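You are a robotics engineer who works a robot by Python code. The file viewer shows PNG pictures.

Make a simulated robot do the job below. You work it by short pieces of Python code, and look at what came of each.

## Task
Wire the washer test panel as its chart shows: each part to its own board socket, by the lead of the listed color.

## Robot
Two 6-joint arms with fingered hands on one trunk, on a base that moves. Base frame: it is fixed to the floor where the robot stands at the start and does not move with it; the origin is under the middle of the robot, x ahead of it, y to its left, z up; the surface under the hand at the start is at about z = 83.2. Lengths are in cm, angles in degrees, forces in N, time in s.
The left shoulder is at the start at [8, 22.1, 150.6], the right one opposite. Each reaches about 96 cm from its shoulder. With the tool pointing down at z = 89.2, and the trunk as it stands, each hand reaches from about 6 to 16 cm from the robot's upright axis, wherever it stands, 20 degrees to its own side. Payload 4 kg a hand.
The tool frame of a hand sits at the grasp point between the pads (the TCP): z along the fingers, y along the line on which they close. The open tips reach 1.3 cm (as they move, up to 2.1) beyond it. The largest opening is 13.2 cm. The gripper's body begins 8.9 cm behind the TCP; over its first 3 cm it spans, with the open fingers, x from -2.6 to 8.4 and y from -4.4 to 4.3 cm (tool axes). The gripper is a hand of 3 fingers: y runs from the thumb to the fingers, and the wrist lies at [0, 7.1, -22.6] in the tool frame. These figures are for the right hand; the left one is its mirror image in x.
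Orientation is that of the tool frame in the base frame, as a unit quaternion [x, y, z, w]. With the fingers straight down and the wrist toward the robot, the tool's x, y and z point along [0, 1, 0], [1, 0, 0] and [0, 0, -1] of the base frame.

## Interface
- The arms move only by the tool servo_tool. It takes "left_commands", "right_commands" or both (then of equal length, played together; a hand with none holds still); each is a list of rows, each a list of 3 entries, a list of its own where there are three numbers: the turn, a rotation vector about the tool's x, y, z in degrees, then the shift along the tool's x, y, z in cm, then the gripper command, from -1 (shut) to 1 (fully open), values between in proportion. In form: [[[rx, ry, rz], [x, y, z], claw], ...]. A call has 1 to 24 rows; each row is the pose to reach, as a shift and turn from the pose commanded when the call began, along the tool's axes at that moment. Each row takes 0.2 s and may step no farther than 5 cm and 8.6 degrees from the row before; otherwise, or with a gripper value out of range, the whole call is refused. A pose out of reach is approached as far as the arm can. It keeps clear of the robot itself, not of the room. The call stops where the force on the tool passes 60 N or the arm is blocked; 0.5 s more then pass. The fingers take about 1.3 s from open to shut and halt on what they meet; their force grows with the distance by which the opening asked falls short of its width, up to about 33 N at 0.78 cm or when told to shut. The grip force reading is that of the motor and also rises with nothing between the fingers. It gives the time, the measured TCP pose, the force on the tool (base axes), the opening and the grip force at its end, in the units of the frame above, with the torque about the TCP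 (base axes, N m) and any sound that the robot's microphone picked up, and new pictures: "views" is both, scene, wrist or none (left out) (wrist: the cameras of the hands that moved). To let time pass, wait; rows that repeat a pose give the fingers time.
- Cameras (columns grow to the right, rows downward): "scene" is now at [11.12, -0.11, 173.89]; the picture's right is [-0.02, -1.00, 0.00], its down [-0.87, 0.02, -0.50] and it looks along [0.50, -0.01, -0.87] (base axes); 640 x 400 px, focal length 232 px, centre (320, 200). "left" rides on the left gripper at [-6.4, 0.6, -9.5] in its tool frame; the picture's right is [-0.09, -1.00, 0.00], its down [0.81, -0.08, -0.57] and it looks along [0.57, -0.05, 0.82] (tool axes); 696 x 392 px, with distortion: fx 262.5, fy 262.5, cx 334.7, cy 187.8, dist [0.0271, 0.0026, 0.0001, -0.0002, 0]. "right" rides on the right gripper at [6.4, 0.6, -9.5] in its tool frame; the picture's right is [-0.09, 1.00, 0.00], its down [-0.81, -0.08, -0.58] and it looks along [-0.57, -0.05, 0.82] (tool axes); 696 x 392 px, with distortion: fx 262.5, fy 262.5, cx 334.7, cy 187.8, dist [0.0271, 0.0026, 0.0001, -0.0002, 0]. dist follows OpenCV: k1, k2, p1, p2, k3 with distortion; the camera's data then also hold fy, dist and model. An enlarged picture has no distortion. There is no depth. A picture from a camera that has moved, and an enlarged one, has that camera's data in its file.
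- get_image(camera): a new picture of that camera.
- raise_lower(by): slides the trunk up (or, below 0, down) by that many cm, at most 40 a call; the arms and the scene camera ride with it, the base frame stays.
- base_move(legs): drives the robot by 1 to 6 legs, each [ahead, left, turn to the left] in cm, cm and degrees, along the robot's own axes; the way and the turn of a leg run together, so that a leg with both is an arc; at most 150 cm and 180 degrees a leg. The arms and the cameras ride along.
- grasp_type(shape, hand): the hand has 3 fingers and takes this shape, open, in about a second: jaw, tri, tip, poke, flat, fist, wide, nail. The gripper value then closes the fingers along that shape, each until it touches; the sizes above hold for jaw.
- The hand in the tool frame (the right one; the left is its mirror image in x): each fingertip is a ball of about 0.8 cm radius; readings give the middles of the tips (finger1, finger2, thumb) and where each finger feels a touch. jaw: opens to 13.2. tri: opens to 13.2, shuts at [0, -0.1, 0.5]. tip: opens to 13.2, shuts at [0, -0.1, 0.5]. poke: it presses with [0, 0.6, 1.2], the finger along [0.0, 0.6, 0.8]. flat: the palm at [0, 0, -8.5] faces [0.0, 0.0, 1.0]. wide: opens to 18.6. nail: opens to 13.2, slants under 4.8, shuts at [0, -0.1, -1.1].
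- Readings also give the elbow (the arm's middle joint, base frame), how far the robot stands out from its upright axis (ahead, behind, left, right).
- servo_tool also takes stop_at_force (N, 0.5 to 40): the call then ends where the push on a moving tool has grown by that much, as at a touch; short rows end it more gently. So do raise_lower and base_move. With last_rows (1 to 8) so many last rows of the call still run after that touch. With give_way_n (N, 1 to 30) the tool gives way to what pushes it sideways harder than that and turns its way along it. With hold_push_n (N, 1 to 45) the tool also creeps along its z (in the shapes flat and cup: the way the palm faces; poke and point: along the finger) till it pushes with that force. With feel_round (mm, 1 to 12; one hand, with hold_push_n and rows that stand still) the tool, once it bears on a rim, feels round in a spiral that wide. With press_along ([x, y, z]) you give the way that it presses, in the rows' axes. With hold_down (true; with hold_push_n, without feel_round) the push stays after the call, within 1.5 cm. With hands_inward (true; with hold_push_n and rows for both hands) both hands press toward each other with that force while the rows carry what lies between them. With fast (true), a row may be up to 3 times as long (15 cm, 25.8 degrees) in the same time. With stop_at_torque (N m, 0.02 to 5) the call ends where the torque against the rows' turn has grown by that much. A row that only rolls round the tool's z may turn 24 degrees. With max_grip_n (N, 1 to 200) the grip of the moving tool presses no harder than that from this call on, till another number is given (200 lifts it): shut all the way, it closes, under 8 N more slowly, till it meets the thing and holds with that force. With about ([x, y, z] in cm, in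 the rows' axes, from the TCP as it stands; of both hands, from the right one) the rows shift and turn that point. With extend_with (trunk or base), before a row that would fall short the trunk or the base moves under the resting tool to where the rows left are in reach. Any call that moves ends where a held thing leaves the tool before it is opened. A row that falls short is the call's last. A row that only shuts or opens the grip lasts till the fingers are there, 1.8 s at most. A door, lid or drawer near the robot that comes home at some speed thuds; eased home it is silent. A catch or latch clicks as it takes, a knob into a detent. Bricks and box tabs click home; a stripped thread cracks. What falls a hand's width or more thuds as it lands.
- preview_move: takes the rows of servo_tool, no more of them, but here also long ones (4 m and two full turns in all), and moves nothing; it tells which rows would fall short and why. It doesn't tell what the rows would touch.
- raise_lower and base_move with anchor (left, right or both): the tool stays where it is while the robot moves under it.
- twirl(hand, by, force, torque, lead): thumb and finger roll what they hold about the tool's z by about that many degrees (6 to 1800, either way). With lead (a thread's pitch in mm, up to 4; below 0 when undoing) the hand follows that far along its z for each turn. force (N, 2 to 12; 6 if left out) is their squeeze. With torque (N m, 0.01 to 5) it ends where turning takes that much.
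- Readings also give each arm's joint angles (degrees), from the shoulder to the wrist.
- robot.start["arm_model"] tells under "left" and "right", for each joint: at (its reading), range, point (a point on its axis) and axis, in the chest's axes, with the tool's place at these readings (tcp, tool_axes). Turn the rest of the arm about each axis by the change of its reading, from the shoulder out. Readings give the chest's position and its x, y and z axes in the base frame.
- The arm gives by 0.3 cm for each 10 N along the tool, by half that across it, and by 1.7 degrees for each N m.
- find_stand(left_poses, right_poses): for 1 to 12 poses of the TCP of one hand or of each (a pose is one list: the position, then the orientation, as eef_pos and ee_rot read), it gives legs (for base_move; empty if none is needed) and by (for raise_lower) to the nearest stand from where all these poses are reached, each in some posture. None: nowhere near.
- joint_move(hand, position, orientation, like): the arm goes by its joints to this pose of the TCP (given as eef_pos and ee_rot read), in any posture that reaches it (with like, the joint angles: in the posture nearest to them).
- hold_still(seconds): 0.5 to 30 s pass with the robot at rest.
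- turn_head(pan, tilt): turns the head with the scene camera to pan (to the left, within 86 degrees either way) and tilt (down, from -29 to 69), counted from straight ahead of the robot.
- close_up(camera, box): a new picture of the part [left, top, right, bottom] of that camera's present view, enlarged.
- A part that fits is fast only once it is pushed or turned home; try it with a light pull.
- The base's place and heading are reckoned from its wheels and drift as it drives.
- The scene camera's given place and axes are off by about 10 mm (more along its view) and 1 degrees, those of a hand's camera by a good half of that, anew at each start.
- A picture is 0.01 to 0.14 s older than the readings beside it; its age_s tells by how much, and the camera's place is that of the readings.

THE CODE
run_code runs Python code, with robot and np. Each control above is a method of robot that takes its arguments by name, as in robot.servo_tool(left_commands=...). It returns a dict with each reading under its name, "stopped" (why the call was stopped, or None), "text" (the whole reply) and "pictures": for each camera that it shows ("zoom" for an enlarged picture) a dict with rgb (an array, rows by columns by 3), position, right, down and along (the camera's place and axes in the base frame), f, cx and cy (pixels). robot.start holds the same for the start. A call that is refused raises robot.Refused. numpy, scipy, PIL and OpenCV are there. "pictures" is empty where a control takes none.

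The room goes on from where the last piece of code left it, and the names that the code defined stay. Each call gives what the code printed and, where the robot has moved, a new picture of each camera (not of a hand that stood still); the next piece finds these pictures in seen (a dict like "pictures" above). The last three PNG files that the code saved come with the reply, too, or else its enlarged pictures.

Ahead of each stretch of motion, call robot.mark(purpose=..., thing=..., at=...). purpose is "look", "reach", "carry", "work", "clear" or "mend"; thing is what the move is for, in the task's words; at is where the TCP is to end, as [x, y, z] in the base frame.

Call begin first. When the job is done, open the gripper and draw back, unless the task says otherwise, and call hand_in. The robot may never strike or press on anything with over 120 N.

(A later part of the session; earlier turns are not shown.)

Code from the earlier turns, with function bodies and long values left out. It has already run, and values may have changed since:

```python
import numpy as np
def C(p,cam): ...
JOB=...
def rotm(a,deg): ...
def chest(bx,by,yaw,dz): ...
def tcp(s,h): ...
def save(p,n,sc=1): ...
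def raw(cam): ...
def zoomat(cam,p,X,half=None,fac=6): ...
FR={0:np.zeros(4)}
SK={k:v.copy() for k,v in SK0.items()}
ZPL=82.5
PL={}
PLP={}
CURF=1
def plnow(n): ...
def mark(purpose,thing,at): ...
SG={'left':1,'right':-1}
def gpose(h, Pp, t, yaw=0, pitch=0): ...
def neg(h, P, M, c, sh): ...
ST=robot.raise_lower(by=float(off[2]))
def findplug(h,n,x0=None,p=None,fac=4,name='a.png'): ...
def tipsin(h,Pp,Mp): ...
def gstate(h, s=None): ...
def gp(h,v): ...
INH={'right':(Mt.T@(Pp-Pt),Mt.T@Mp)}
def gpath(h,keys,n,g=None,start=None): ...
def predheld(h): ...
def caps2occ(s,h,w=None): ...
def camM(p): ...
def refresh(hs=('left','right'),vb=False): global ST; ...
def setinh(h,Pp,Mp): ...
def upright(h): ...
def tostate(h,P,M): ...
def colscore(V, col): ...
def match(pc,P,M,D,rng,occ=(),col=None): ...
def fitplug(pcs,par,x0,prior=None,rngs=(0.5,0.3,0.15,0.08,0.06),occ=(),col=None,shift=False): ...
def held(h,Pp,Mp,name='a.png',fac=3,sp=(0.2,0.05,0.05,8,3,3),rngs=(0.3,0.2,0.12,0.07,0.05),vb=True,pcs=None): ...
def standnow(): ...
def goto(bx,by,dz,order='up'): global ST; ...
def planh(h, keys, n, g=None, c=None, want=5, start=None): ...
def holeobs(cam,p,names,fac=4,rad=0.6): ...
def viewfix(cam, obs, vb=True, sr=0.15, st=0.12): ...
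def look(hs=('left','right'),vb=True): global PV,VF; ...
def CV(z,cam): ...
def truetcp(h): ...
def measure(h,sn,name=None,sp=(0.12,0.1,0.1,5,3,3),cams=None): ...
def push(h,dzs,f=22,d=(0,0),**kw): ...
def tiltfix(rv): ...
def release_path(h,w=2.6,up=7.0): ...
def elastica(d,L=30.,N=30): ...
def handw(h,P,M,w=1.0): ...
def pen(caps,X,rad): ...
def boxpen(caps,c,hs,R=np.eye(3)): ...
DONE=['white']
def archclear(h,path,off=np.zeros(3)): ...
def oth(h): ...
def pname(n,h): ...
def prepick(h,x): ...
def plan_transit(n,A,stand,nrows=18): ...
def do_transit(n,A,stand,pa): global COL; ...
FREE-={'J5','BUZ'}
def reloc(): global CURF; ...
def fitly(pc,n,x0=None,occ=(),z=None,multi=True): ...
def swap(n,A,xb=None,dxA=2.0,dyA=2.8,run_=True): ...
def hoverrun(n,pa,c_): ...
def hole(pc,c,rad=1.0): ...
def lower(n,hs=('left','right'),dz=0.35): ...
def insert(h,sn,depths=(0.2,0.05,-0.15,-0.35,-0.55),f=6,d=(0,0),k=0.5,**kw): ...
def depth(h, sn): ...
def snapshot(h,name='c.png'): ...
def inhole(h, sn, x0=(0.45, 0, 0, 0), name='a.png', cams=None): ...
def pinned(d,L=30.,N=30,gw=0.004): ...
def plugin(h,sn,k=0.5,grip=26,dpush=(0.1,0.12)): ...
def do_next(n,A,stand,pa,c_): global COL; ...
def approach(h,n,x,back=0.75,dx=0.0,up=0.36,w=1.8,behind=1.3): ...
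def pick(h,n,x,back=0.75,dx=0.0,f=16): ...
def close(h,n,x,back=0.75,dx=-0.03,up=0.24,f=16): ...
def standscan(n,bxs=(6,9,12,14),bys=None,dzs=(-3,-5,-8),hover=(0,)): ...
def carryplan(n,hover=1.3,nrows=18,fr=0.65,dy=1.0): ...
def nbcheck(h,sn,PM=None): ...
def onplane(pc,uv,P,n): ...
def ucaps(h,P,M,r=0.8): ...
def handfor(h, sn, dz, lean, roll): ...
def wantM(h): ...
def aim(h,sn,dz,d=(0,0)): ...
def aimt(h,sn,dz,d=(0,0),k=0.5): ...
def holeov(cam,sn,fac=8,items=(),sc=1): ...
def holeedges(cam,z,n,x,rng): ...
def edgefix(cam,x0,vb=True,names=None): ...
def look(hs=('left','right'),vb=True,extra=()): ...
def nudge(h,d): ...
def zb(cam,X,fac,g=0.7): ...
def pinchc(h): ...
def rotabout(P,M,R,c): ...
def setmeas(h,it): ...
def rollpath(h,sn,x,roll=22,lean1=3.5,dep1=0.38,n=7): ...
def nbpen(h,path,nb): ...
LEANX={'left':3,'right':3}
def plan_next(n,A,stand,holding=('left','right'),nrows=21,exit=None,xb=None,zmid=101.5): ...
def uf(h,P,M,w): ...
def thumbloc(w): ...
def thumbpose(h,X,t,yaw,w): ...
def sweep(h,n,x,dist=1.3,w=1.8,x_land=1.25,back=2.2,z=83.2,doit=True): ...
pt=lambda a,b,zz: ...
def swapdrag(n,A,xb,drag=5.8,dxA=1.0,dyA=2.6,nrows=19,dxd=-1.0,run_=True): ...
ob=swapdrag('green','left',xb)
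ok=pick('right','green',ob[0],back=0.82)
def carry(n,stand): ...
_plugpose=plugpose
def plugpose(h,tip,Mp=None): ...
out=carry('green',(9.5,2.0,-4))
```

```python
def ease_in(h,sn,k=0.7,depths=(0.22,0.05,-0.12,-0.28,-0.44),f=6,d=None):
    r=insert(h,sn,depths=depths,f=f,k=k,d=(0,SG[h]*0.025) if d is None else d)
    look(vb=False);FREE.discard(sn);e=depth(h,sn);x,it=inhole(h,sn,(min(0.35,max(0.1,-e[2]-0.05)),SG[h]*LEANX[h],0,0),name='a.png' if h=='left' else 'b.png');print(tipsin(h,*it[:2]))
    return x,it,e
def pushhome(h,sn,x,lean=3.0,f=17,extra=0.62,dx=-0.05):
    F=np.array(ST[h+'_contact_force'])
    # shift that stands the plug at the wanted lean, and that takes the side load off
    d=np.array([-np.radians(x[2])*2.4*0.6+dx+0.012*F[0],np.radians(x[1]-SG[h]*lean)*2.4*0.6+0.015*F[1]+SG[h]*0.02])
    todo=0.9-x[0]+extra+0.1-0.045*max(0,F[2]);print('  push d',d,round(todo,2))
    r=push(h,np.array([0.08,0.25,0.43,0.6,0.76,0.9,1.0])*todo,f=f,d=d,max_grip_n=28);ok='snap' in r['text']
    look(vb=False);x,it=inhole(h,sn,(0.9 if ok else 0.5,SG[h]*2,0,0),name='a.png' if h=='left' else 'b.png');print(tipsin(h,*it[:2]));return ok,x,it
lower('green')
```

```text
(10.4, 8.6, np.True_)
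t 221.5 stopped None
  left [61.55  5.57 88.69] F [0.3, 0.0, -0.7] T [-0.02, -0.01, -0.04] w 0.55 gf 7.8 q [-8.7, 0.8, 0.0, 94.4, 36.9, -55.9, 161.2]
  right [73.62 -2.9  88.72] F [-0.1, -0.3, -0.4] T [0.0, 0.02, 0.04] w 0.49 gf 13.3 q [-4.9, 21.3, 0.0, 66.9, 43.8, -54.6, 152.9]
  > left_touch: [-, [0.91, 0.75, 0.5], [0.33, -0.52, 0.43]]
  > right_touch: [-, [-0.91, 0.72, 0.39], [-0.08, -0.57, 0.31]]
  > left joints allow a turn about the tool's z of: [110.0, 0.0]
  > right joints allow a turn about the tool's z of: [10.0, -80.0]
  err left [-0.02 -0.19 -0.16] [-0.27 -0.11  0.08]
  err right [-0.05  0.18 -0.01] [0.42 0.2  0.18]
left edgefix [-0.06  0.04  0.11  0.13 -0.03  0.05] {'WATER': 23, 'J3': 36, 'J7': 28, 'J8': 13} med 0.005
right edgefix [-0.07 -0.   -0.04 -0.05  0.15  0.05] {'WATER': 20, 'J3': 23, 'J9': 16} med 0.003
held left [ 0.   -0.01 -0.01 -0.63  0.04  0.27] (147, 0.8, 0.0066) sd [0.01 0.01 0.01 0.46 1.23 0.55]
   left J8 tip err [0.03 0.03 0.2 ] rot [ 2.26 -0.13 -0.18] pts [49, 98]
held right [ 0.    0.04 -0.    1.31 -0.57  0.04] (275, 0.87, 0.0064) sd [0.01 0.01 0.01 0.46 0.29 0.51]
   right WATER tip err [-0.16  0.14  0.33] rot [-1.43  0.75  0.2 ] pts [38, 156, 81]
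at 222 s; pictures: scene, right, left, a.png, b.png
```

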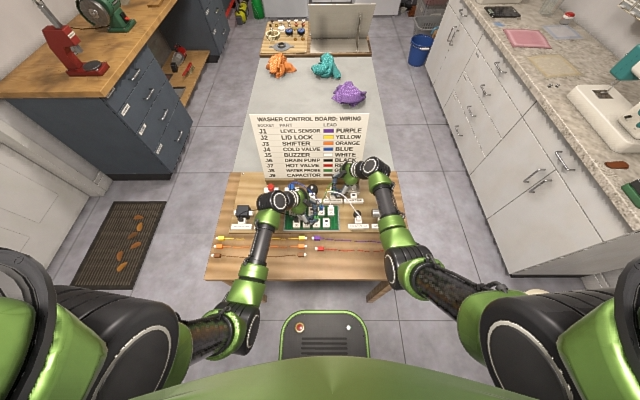

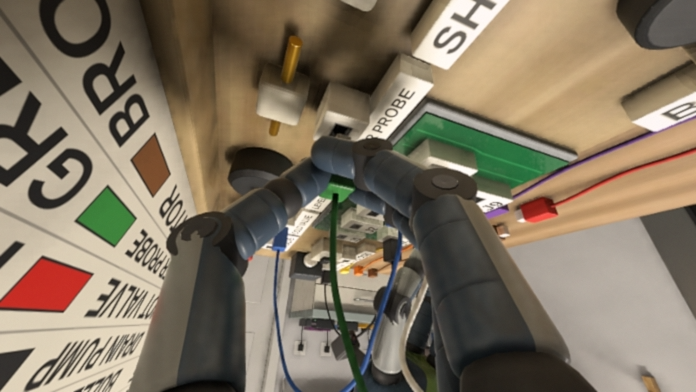

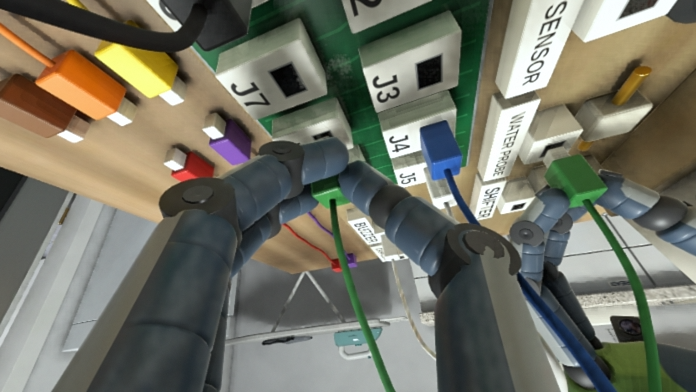

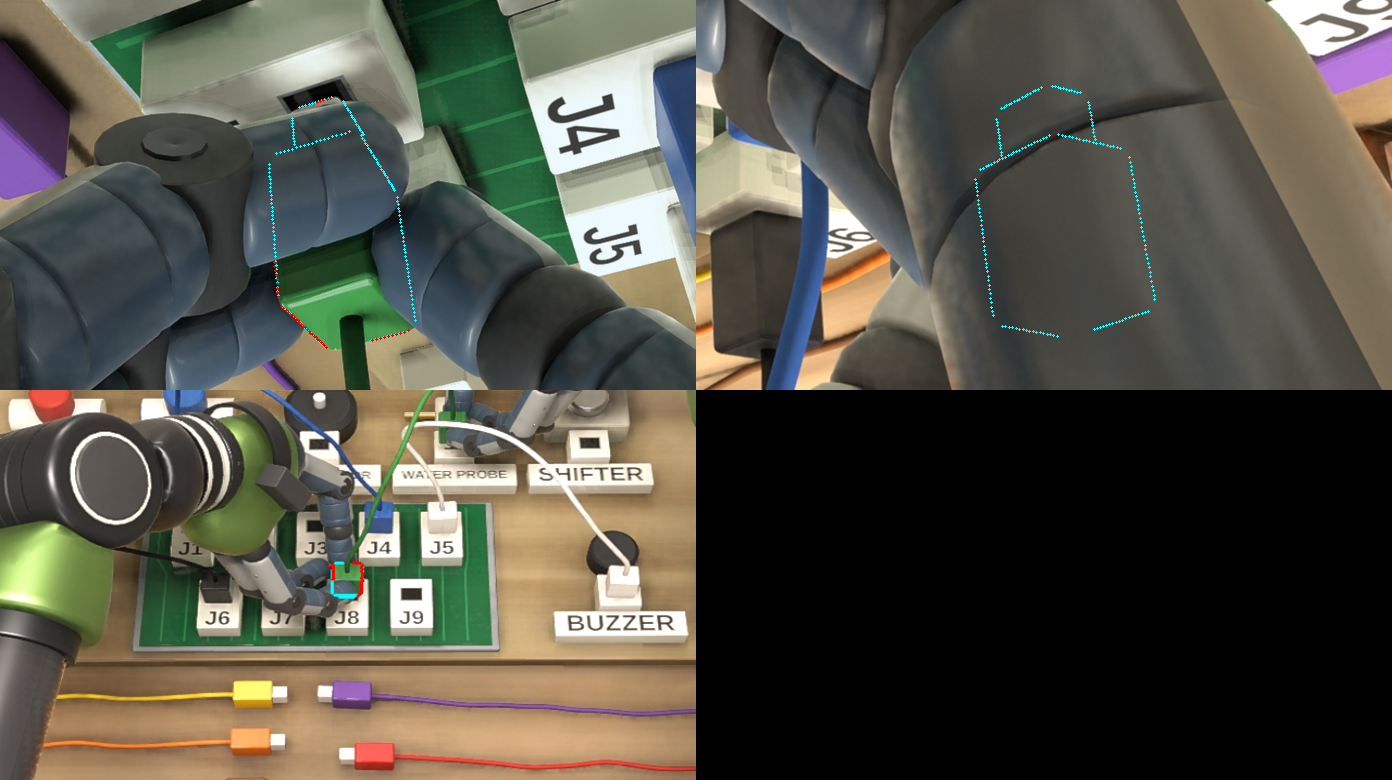

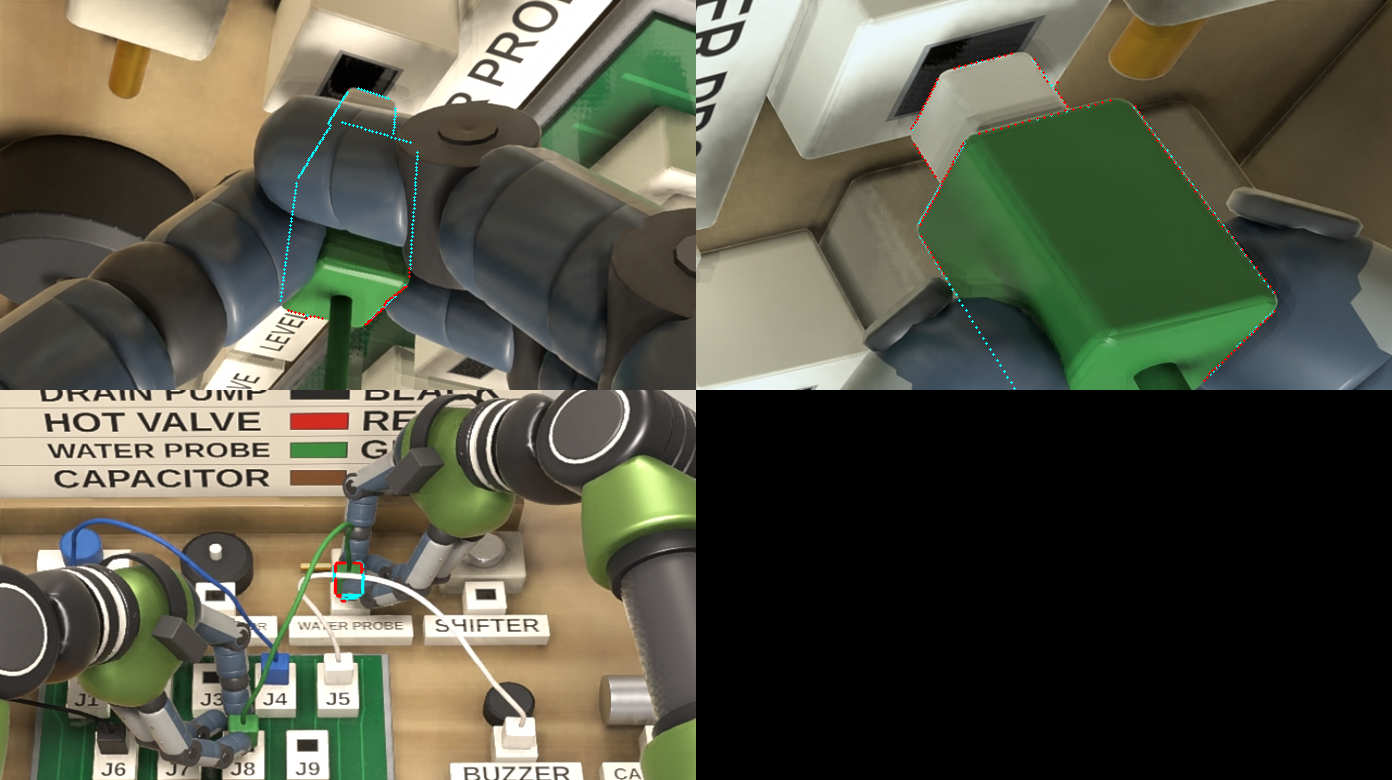

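```python
def goodin(h,x,e): 
    F=np.array(ST[h+'_contact_force']);return x[0]>0.2 and abs(x[2])<4.5 and -1.5<SG[h]*x[1]<7 and np.hypot(*F[:2])<3.5
x,it,e=ease_in('left','J8',depths=(0.05,-0.12,-0.28,-0.44))
if goodin('left',x,e): print(pushhome('left','J8',x)[0])
```

```text
t 223.0 stopped None
  left [61.56  5.63 88.2 ] F [-0.1, 0.0, 1.9] T [-0.07, 0.01, 0.01] w 0.7 gf 15.4 q [-9.0, 0.9, 0.0, 93.6, 36.5, -55.3, 161.0]
  > left_touch: [-, [0.94, 0.74, 0.41], [0.25, -0.53, 0.34]]
  > right_touch: [-, [-0.87, 0.76, 0.44], [0.05, -0.61, 0.35]]
  > left joints allow a turn about the tool's z of: [110.0, 0.0]
  err left [0.17 0.03 0.08] [-0.12 -0.14 -0.11]
  by hand: tip [ 0.03 -0.01 -0.3 ] rot [ 2.75 -0.11 -0.13]
inhole J8 [ 0.18  2.59  1.4   0.4   0.   -0.01] (126, 0.81, 0.0055)
[[ 0.84 -1.77 -0.11]
 [-1.22 -0.22 -0.69]
 [ 1.29 -0.28 -0.77]]
at 223 s; pictures: scene, left, a.png
```

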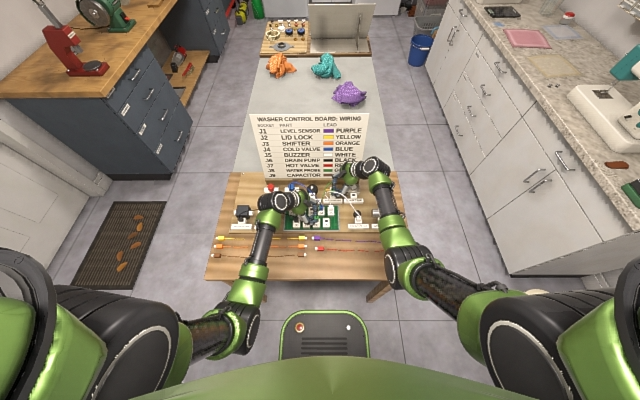

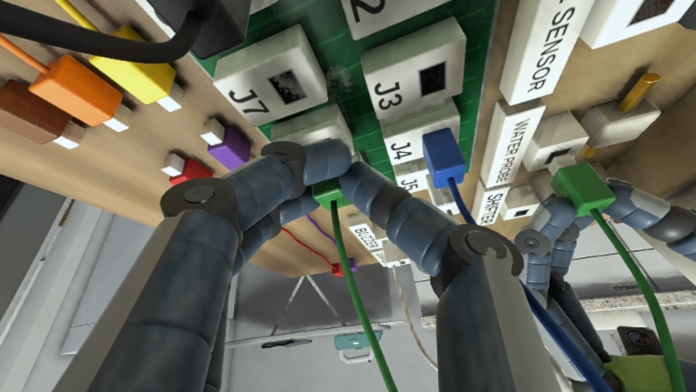

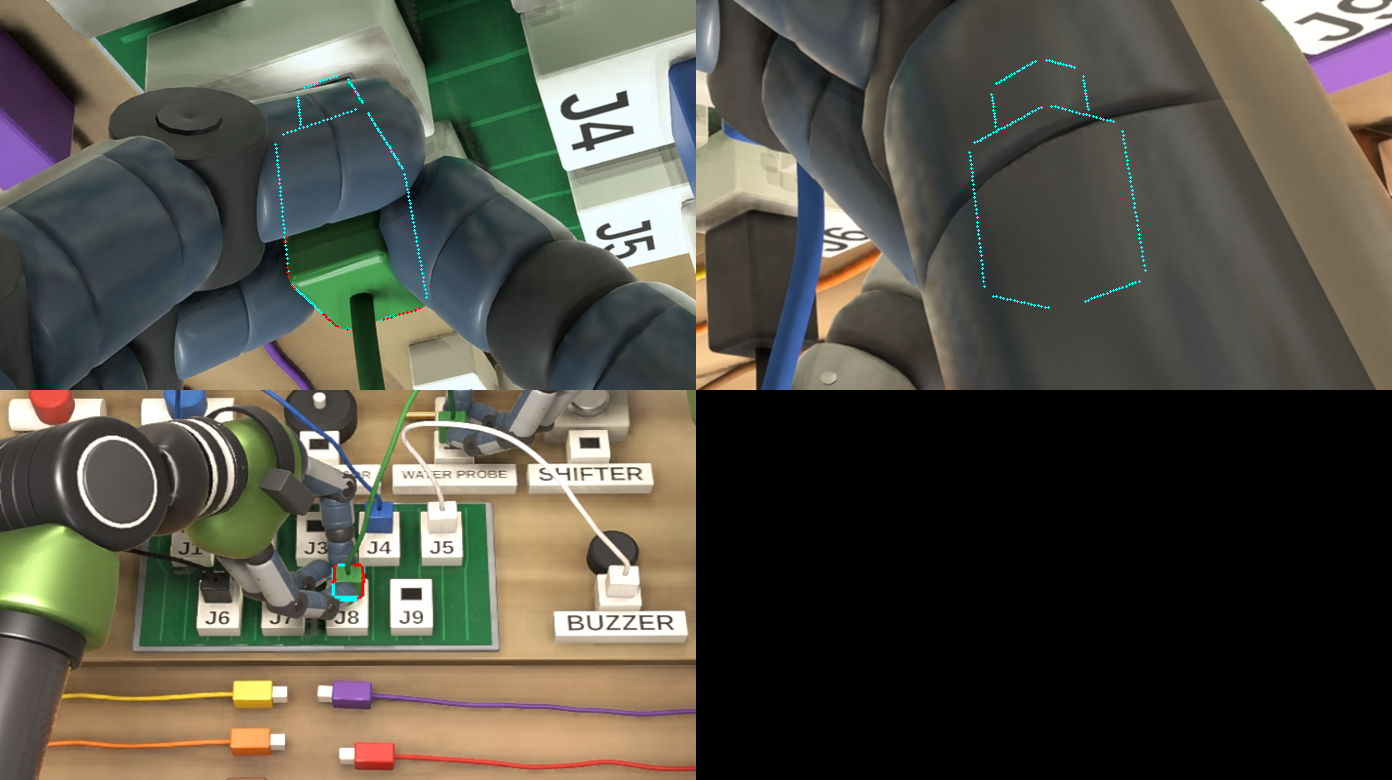

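```python
ok,x,it=pushhome('left','J8',x);print(ok)
```

```text
push d [-0.09  0.01] 1.35
t 225.0 stopped stopped in row 7 (left hand): the force on the tool changed by as much as was asked; the commanded pose now lies on the row's line, as far along as the tool got
  left [61.49  5.51 87.64] F [1.5, -0.7, -5.4] T [0.04, 0.0, -0.06] w 0.64 gf 27.7 q [-9.1, 0.9, 0.0, 92.8, 36.7, -54.8, 160.5]
  > left_touch: [-, [0.9, 1.02, 0.42], [0.06, -0.26, 0.21]]
  > right_touch: [-, [-0.92, 0.75, 0.44], [-0.08, -0.62, 0.34]]
  > left joints allow a turn about the tool's z of: [110.0, 0.0]
  > heard: snap
  > stopped in row 7 (left hand): the force on the tool changed by as much as was asked; the commanded pose now lies on the row's line, as far along as the tool got
  err left [ 0.08 -0.04  0.71] [ 0.02  0.17 -0.19]
inhole J8 [ 0.79  1.49 -3.51  2.78  0.01  0.01] (117, 0.87, 0.0047)
[[ 1.37 -1.75 -0.23]
 [-1.28 -0.36 -0.68]
 [ 1.31 -0.52 -0.71]]
True
at 225 s; pictures: scene, left, a.png
```

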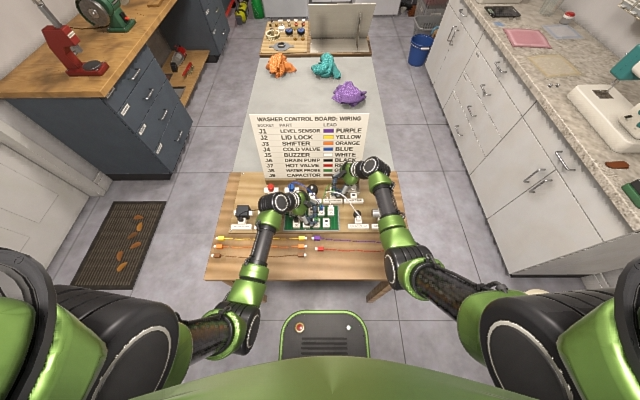

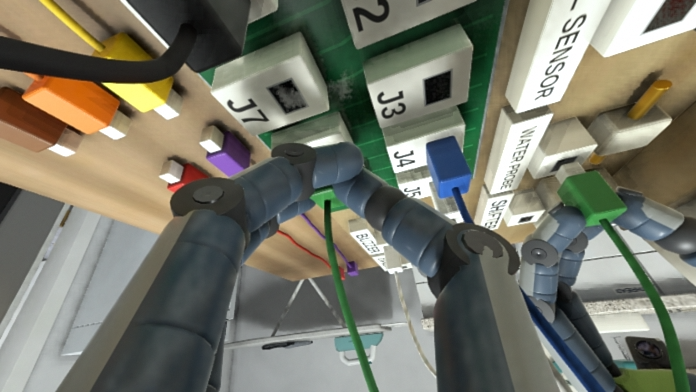

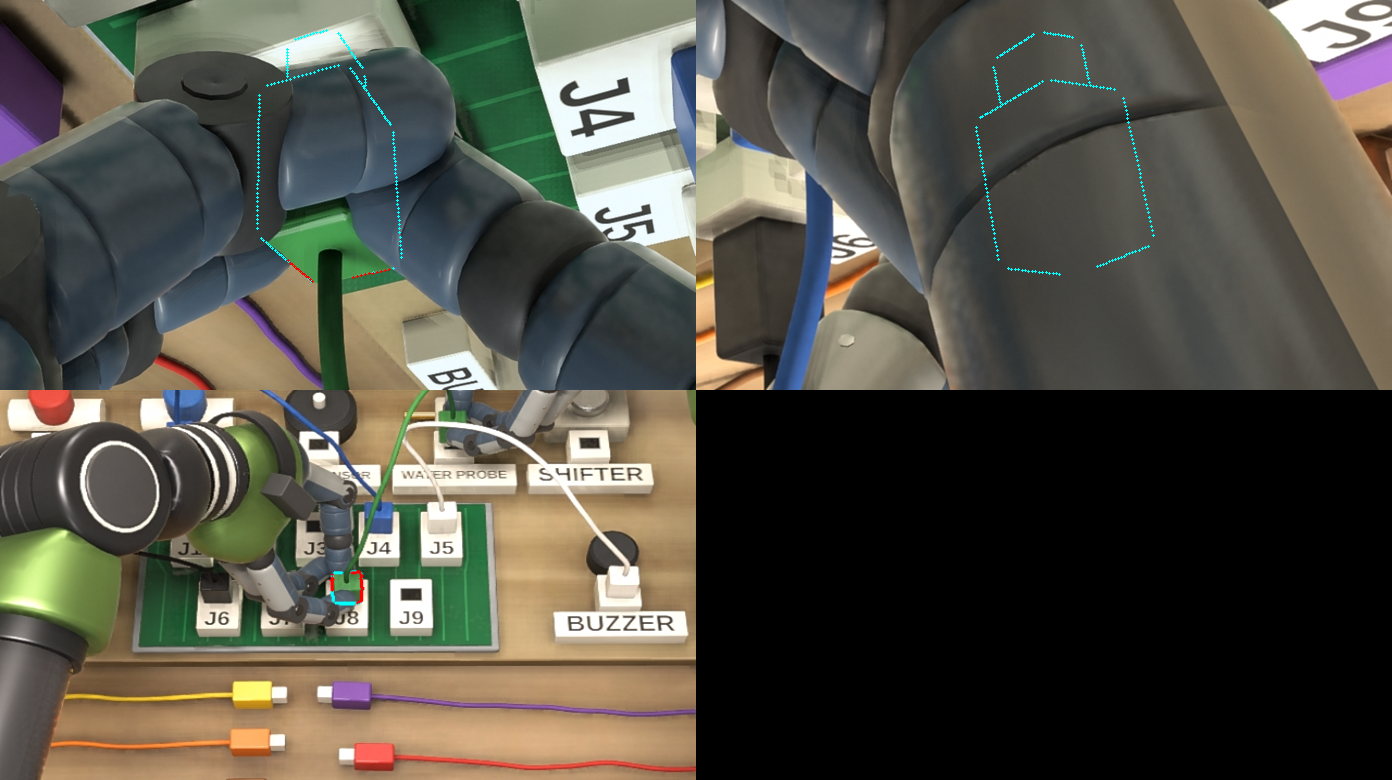

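```python
r=push('left',[0.25,0.5,0.62],f=26,d=(0.04,0));look(vb=False);x,it=inhole('left','J8',(0.9,1,0,0))
measure('right','WATER',sp=(0.1,0.1,0.1,3,1.5,1.5))
x,it,e=ease_in('right','WATER',depths=(0.22,0.05,-0.12,-0.28,-0.46))
```

```text
t 226.4 stopped None
  left [61.49  5.53 87.61] F [-0.4, 0.2, 5.0] T [-0.07, 0.03, -0.08] w 0.55 gf 28.5 q [-9.0, 0.9, 0.0, 92.3, 37.2, -54.3, 160.0]
  > left_touch: [-, [0.93, 0.96, 0.55], [0.01, -0.25, 0.26]]
  > right_touch: [-, [-1.03, 0.68, 0.39], [-0.2, -0.58, 0.31]]
  > left joints allow a turn about the tool's z of: [110.0, 0.0]
  err left [-0.01 -0.13  0.62] [-0.33 -0.37  0.07]
inhole J8 [0.63 0.84 0.54 2.02 0.   0.01] (124, 0.73, 0.0064)
held right [ 0.02 -0.04 -0.01  0.14 -3.03 -1.59] (277, 0.83, 0.006) sd [0.01 0.01 0.01 0.46 0.29 0.48]
   right WATER tip err [-0.25  0.18  0.4 ] rot [-1.3   3.81  1.87] pts [41, 154, 82]
t 227.9 stopped None
  right [73.74 -3.04 87.98] F [-0.2, -0.2, 3.7] T [0.01, -0.04, 0.02] w 0.54 gf 15.7 q [-5.4, 19.8, 0.0, 68.1, 43.2, -51.3, 151.8]
  > left_touch: [-, [0.88, 0.98, 0.57], [0.03, -0.27, 0.21]]
  > right_touch: [-, [-0.89, 0.59, 0.44], [-0.25, -0.62, 0.38]]
  > right joints allow a turn about the tool's z of: [10.0, -80.0]
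  err right [0.14 0.07 0.1 ] [ 0.24 -0.19  0.05]
  by hand: tip [ 0.03 -0.   -0.31] rot [-2.43  1.    0.6 ]
inhole WATER [ 0.23 -1.86  2.06  0.64  0.02  0.02] (263, 0.85, 0.0055)
[[ 0.92  1.76 -0.03]
 [-1.36  0.25 -0.59]
 [ 1.22  0.39 -0.6 ]]
at 228 s; pictures: scene, right, a.png, b.png
```

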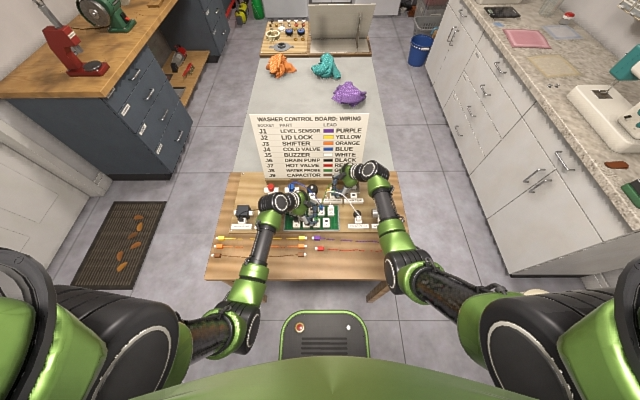

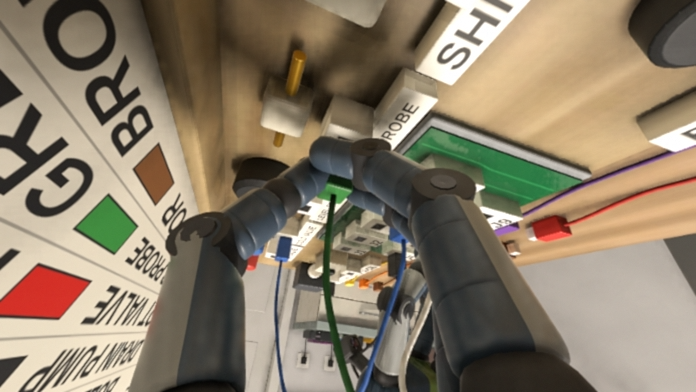

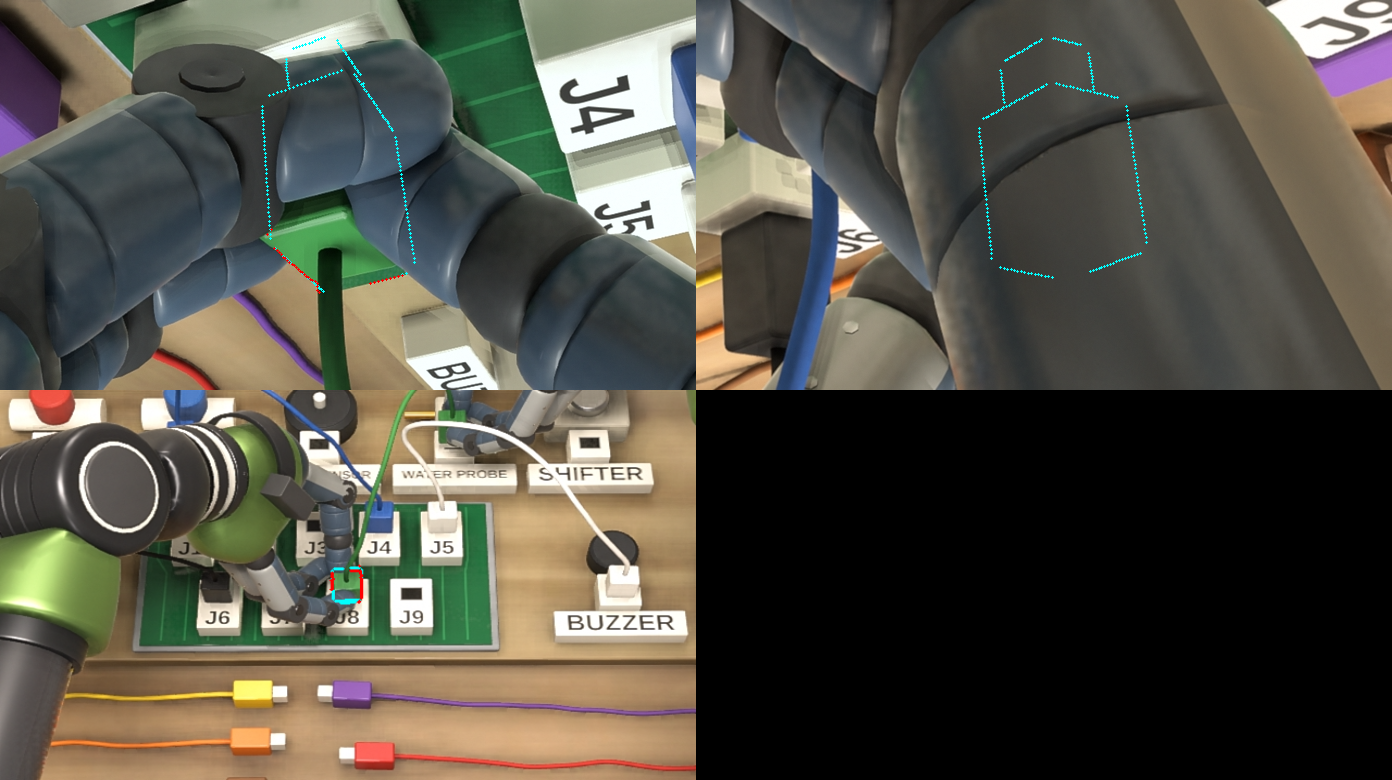

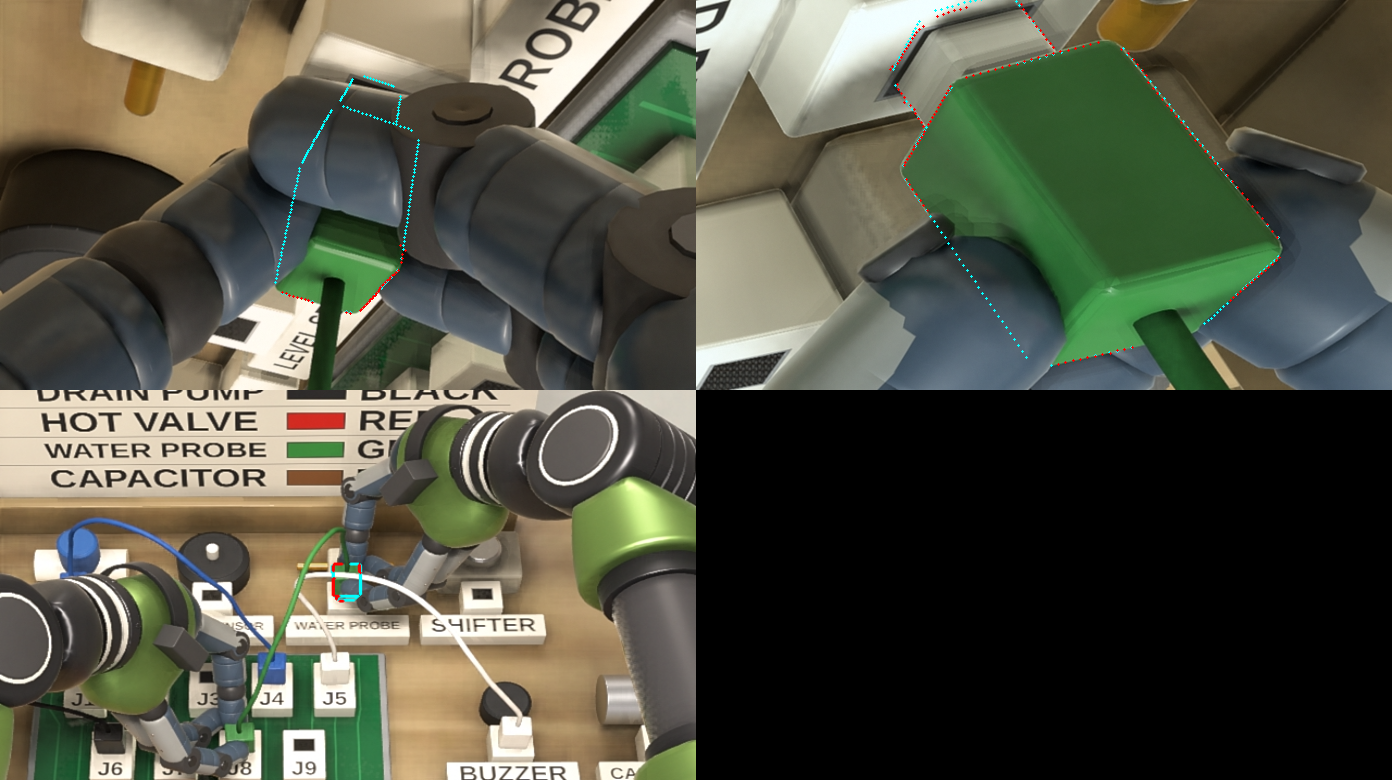

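```python
ok,x,it=pushhome('right','WATER',x,f=25);print(ok)
save(np.concatenate([zb('right',SK['J8']+[0,0,1],9),zb('scene',SK['J8']+[0,0,1],20)],1),'c.png')
```

```text
push d [-0.1   0.01] 1.23
t 229.7 stopped None
  right [73.65 -3.12 87.28] F [-0.4, -1.5, 11.3] T [0.08, -0.03, 0.02] w 0.55 gf 28.2 q [-5.3, 20.0, 0.0, 66.3, 44.4, -50.1, 150.1]
  > left_touch: [-, [0.99, 1.05, 0.37], [0.01, -0.29, 0.15]]
  > right_touch: [-, [-0.87, 0.69, 0.41], [-0.15, -0.6, 0.17]]
  > right joints allow a turn about the tool's z of: [10.0, -80.0]
  > heard: snap
  err right [ 0.09 -0.06  0.4 ] [ 0.36 -0.34 -0.22]
inhole WATER [ 0.92 -0.42  0.84 -1.46 -0.   -0.03] (195, 0.91, 0.006)
[[ 1.25  1.61 -0.34]
 [-1.34  0.22 -0.57]
 [ 1.09  0.28 -0.67]]
True
at 230 s; pictures: scene, right, b.png, c.png
```

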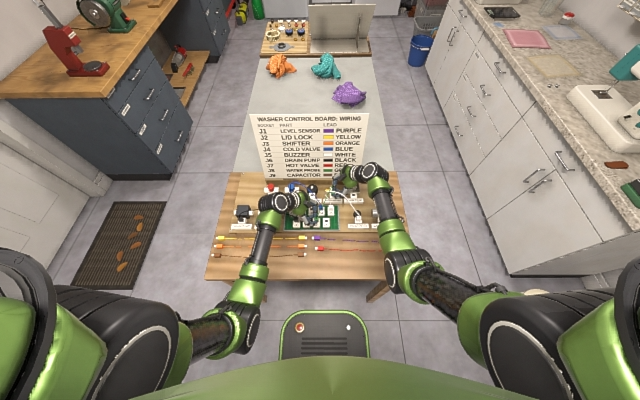

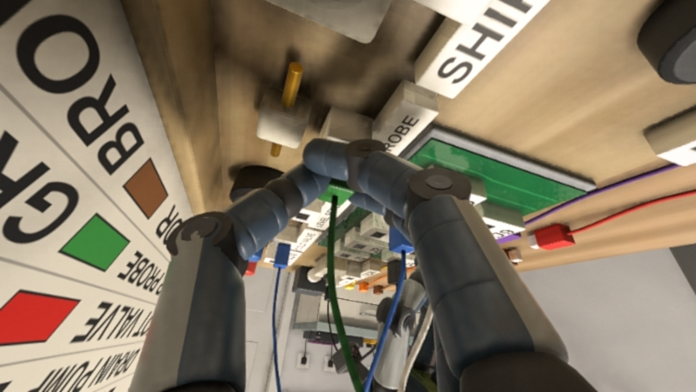

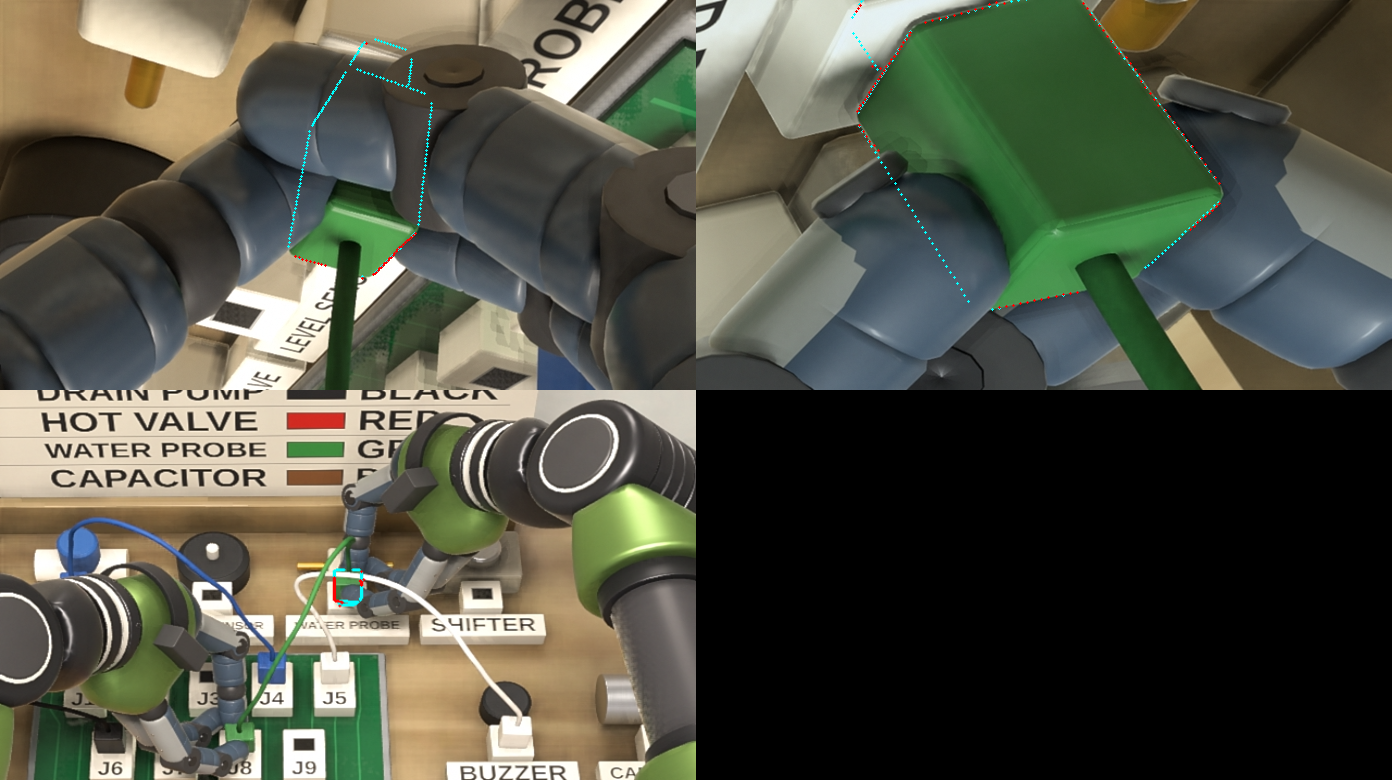

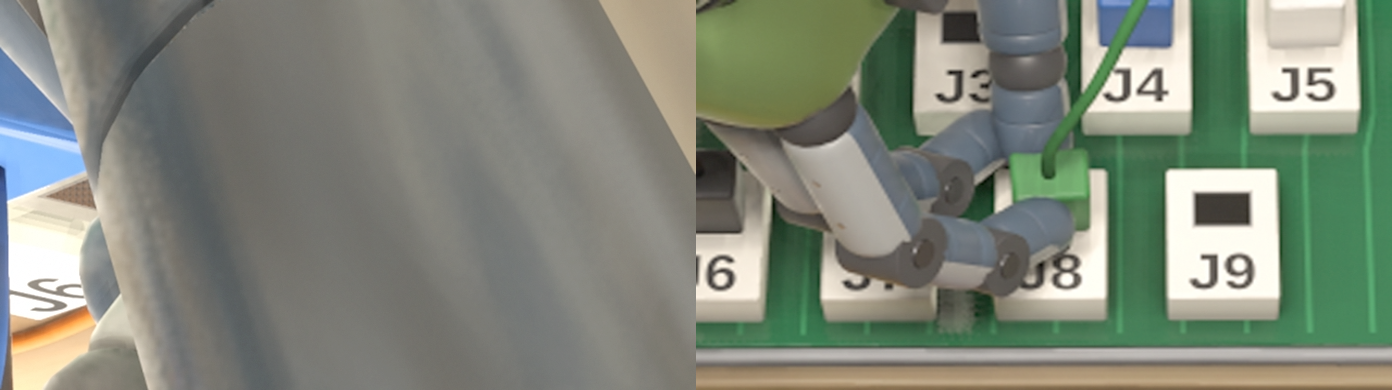

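```python
DONE.append('green')
INH0={h:INH[h] for h in SG}
def nominal(h,sn,tilt,dz=-0.9): return gpose(h,SK[sn]+[0,SG[h]*0.15,2.8+dz],tilt)
def standscan2(n,tl,tr,bxs,bys,dzs,top=8):
    sl,sr=JOB[n][:2];res=[]
    for bx in bxs:
        for by in bys:
            for dz in dzs:
                cP=chest(bx,by,0,dz);m=[min(neg(h,*nominal(h,sn,t_),cP,1)[0] for t_ in t) for h,sn,t in(('left',sl,tl),('right',sr,tr))]
                res.append((round(min(m),1),bx,by,dz,round(m[0],1),round(m[1],1)))
    res.sort(reverse=True);[print(np.array(r)) for r in res[:top]]
standscan2('brown',(-26,-3),(-26,),(0,3,6),(-16,-13,-10,-7),(-8,-4,0,3))
pc=C(zoomat('scene',PV['scene'],[50,10,83],fac=8),'scene')
for nm in('brownR','orangeR','yellowR','purpleL','redL'):
    print(nm,plnow(nm).round(2),fitly(pc,nm,plnow(nm))[:2])
```

```text
[ 23.6   6.  -16.    3.   23.6  26.8]
[ 21.8   3.  -16.    0.   21.8  25.4]
[ 21.2   6.  -16.    0.   21.2  23.7]
[ 19.9   3.  -13.    3.   19.9  20.8]
[ 19.9   3.  -16.    3.   19.9  20.6]
[ 19.7   0.  -16.    0.   19.7  20.4]
[ 19.7   0.  -16.   -4.   19.7  20.8]
[ 19.   3. -16.  -4.  19.  19.]
brownR [47.87 10.58  0.17] (array([47.86, 10.7 ,  0.47]), (181, 0.68, 0.0164))
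orangeR [51.27 10.58  0.44] (array([51.25, 10.59,  0.37]), (180, 0.73, 0.009))
yellowR [54.67 10.58  1.04] (array([54.66, 10.6 ,  0.26]), (180, 0.81, 0.009))
purpleL [54.62  4.5  -2.57] (array([54.6 ,  4.51, -3.32]), (198, 0.68, 0.0104))
redL [49.58  2.98  0.27] (array([50.24,  3.12, -1.32]), (199, 0.75, 0.0094))
at 230 s; pictures: 2516_zoom.png
```

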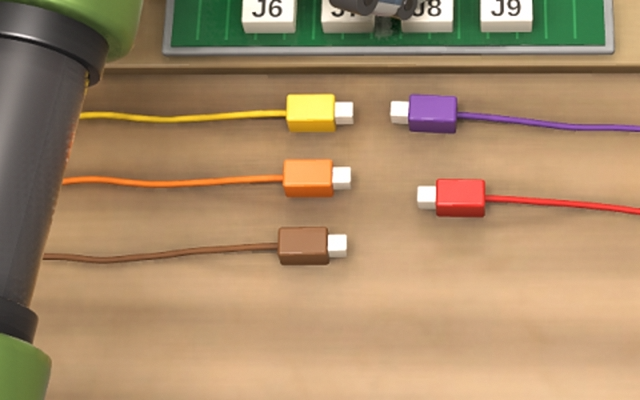

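```python
def setpl(n,x):
    # store a newly measured place in the panel frame
    f=FR[CURF];PLP[n]=np.r_[(rotm([0,0,1],-f[2])@np.r_[np.array(x[:2])-f[:2],0])[:2],ZPL];PL[n]=np.array([*PL[n][:2],x[2]-f[2],*PL[n][3:]])
old=plnow('brownL');setpl('brownL',[47.6,43.1,-0.3]);print(old,plnow('brownL'))
stand=(-1.0,28.0,-23)
pa,c_=plan_next('brown','left',stand,xb=np.array([47.8,12.0,1.0]))
for h in SG: print(h,[np.round(tostate(h,P,M),1).tolist() for P,M,g in pa[h][::3]])
```

```text
[47.84 42.96 -0.37] [47.61 43.03 -0.3 ]
left arch [(-0.4, 't3', 'blue'), (-0.3, 't3', 'blue'), (-1.7, 't1', 'green'), (-5.1, 't1', 'green'), (-7.8, 't2', 'blue'), (-9.0, '', 'white'), (-9.0, '', 'white')]
right arch [(-0.6, 't1', 'green'), (-1.5, 't1', 'green'), (-3.3, 'l2', 'white'), (-4.4, 'l1', 'white'), (-6.8, 'l1', 'white'), (-9.0, '', 'white'), (-9.0, '', 'white')]
margins {'left': (6.2, 11, [-12.0, 7.0, 0.0, 114.0, 18.0, -85.0, 166.0]), 'right': (5.9, 11, [-2.0, 18.0, 0.0, 100.0, 29.0, -80.0, 166.0])} 
 arms (6.5, 'wrist', 'hand', 22) low {'left': (85.7, 'u1', 0), 'right': (86.0, 'u1', 0)} step [2.7 6.3]
(5.9, 6.5, np.True_)
left pick margin 9.1
right pick margin 10.3
left [[61.1, 4.9, 87.6, -24.1, -0.3, -0.2], [61.1, 5.4, 89.7, -24.1, -2.6, -0.2], [61.1, 6.4, 93.4, -24.1, -5.7, -0.2], [60.7, 7.6, 98.3, -15.9, -7.7, -0.2], [60.1, 9.0, 102.7, -0.6, -8.3, -0.1], [59.4, 10.6, 104.4, 18.0, -7.2, -0.1], [58.7, 12.1, 105.7, 36.5, -4.8, -0.0], [58.1, 13.5, 106.5, 53.2, -1.5, -0.0]]
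right [[73.3, -2.4, 87.9, -25.6, -0.1, -1.4], [73.3, -2.8, 89.9, -25.6, -0.1, -1.4], [73.3, -3.9, 93.6, -25.6, -0.1, -1.4], [71.6, -6.5, 99.5, -21.5, 0.4, -1.2], [68.7, -10.0, 104.8, -13.9, 1.3, -0.9], [65.7, -13.8, 106.9, -4.8, 2.2, -0.6], [62.9, -17.4, 108.5, 4.4, 3.0, -0.3], [60.4, -20.5, 109.5, 12.6, 3.8, -0.1]]
at 230 s; pictures: none, as the robot has not moved
```

```python
ob=do_next('brown','left',stand,pa,c_);xo_,_=findplug('left','orangeL',name='b.png')
```

```text
t 235.6 stopped None
  left [ 58.34  13.65 106.96] F [-0.5, 0.4, -0.2] T [-0.01, 0.03, -0.02] w 2.58 gf 0.1 q [-38.5, 12.9, 0.0, 102.1, -50.0, -100.9, 159.5]
  right [ 60.02 -21.59 109.61] F [-1.4, 0.6, -0.3] T [0.02, -0.02, -0.01] w 2.58 gf 0.0 q [-2.4, 10.6, 0.0, 126.2, 4.0, -104.7, 151.8]
  > left joints allow a turn about the tool's z of: [30.0, -10.0]
  > right joints allow a turn about the tool's z of: [20.0, -20.0]
  err left [ 0.11 -0.14 -0.35] [ 0.22  0.14 -0.19]
  err right [ 0.07  0.22 -0.62] [-0.14  0.38 -0.31]
t 241.2 stopped None
  left [47.68 39.97 88.24] F [-0.5, 0.6, -0.2] T [0.03, -0.01, 0.01] w 2.58 gf 0.0 q [-38.6, 12.9, 0.0, 102.1, -50.0, -101.0, 159.4]
  right [49.63  4.54 90.8 ] F [0.2, -0.4, -0.8] T [-0.02, -0.02, 0.01] w 2.58 gf 0.0 q [-2.3, 10.5, 0.0, 126.4, 4.1, -104.5, 151.3]
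stand [ -1.16  27.76 -22.88] 0.08021403891183722
frame [-0.13 -0.33  0.    0.  ] 8
brownL [47.64 43.12 -0.53] shift [ 0.   -0.   -0.17] (170, 0.97, 0.0043)
orangeL [51.27 43.04  0.46] shift [ 0.01 -0.02  1.3 ] (171, 0.85, 0.008)
at 241 s; pictures: scene, right, left, c.png, a.png, b.png
```

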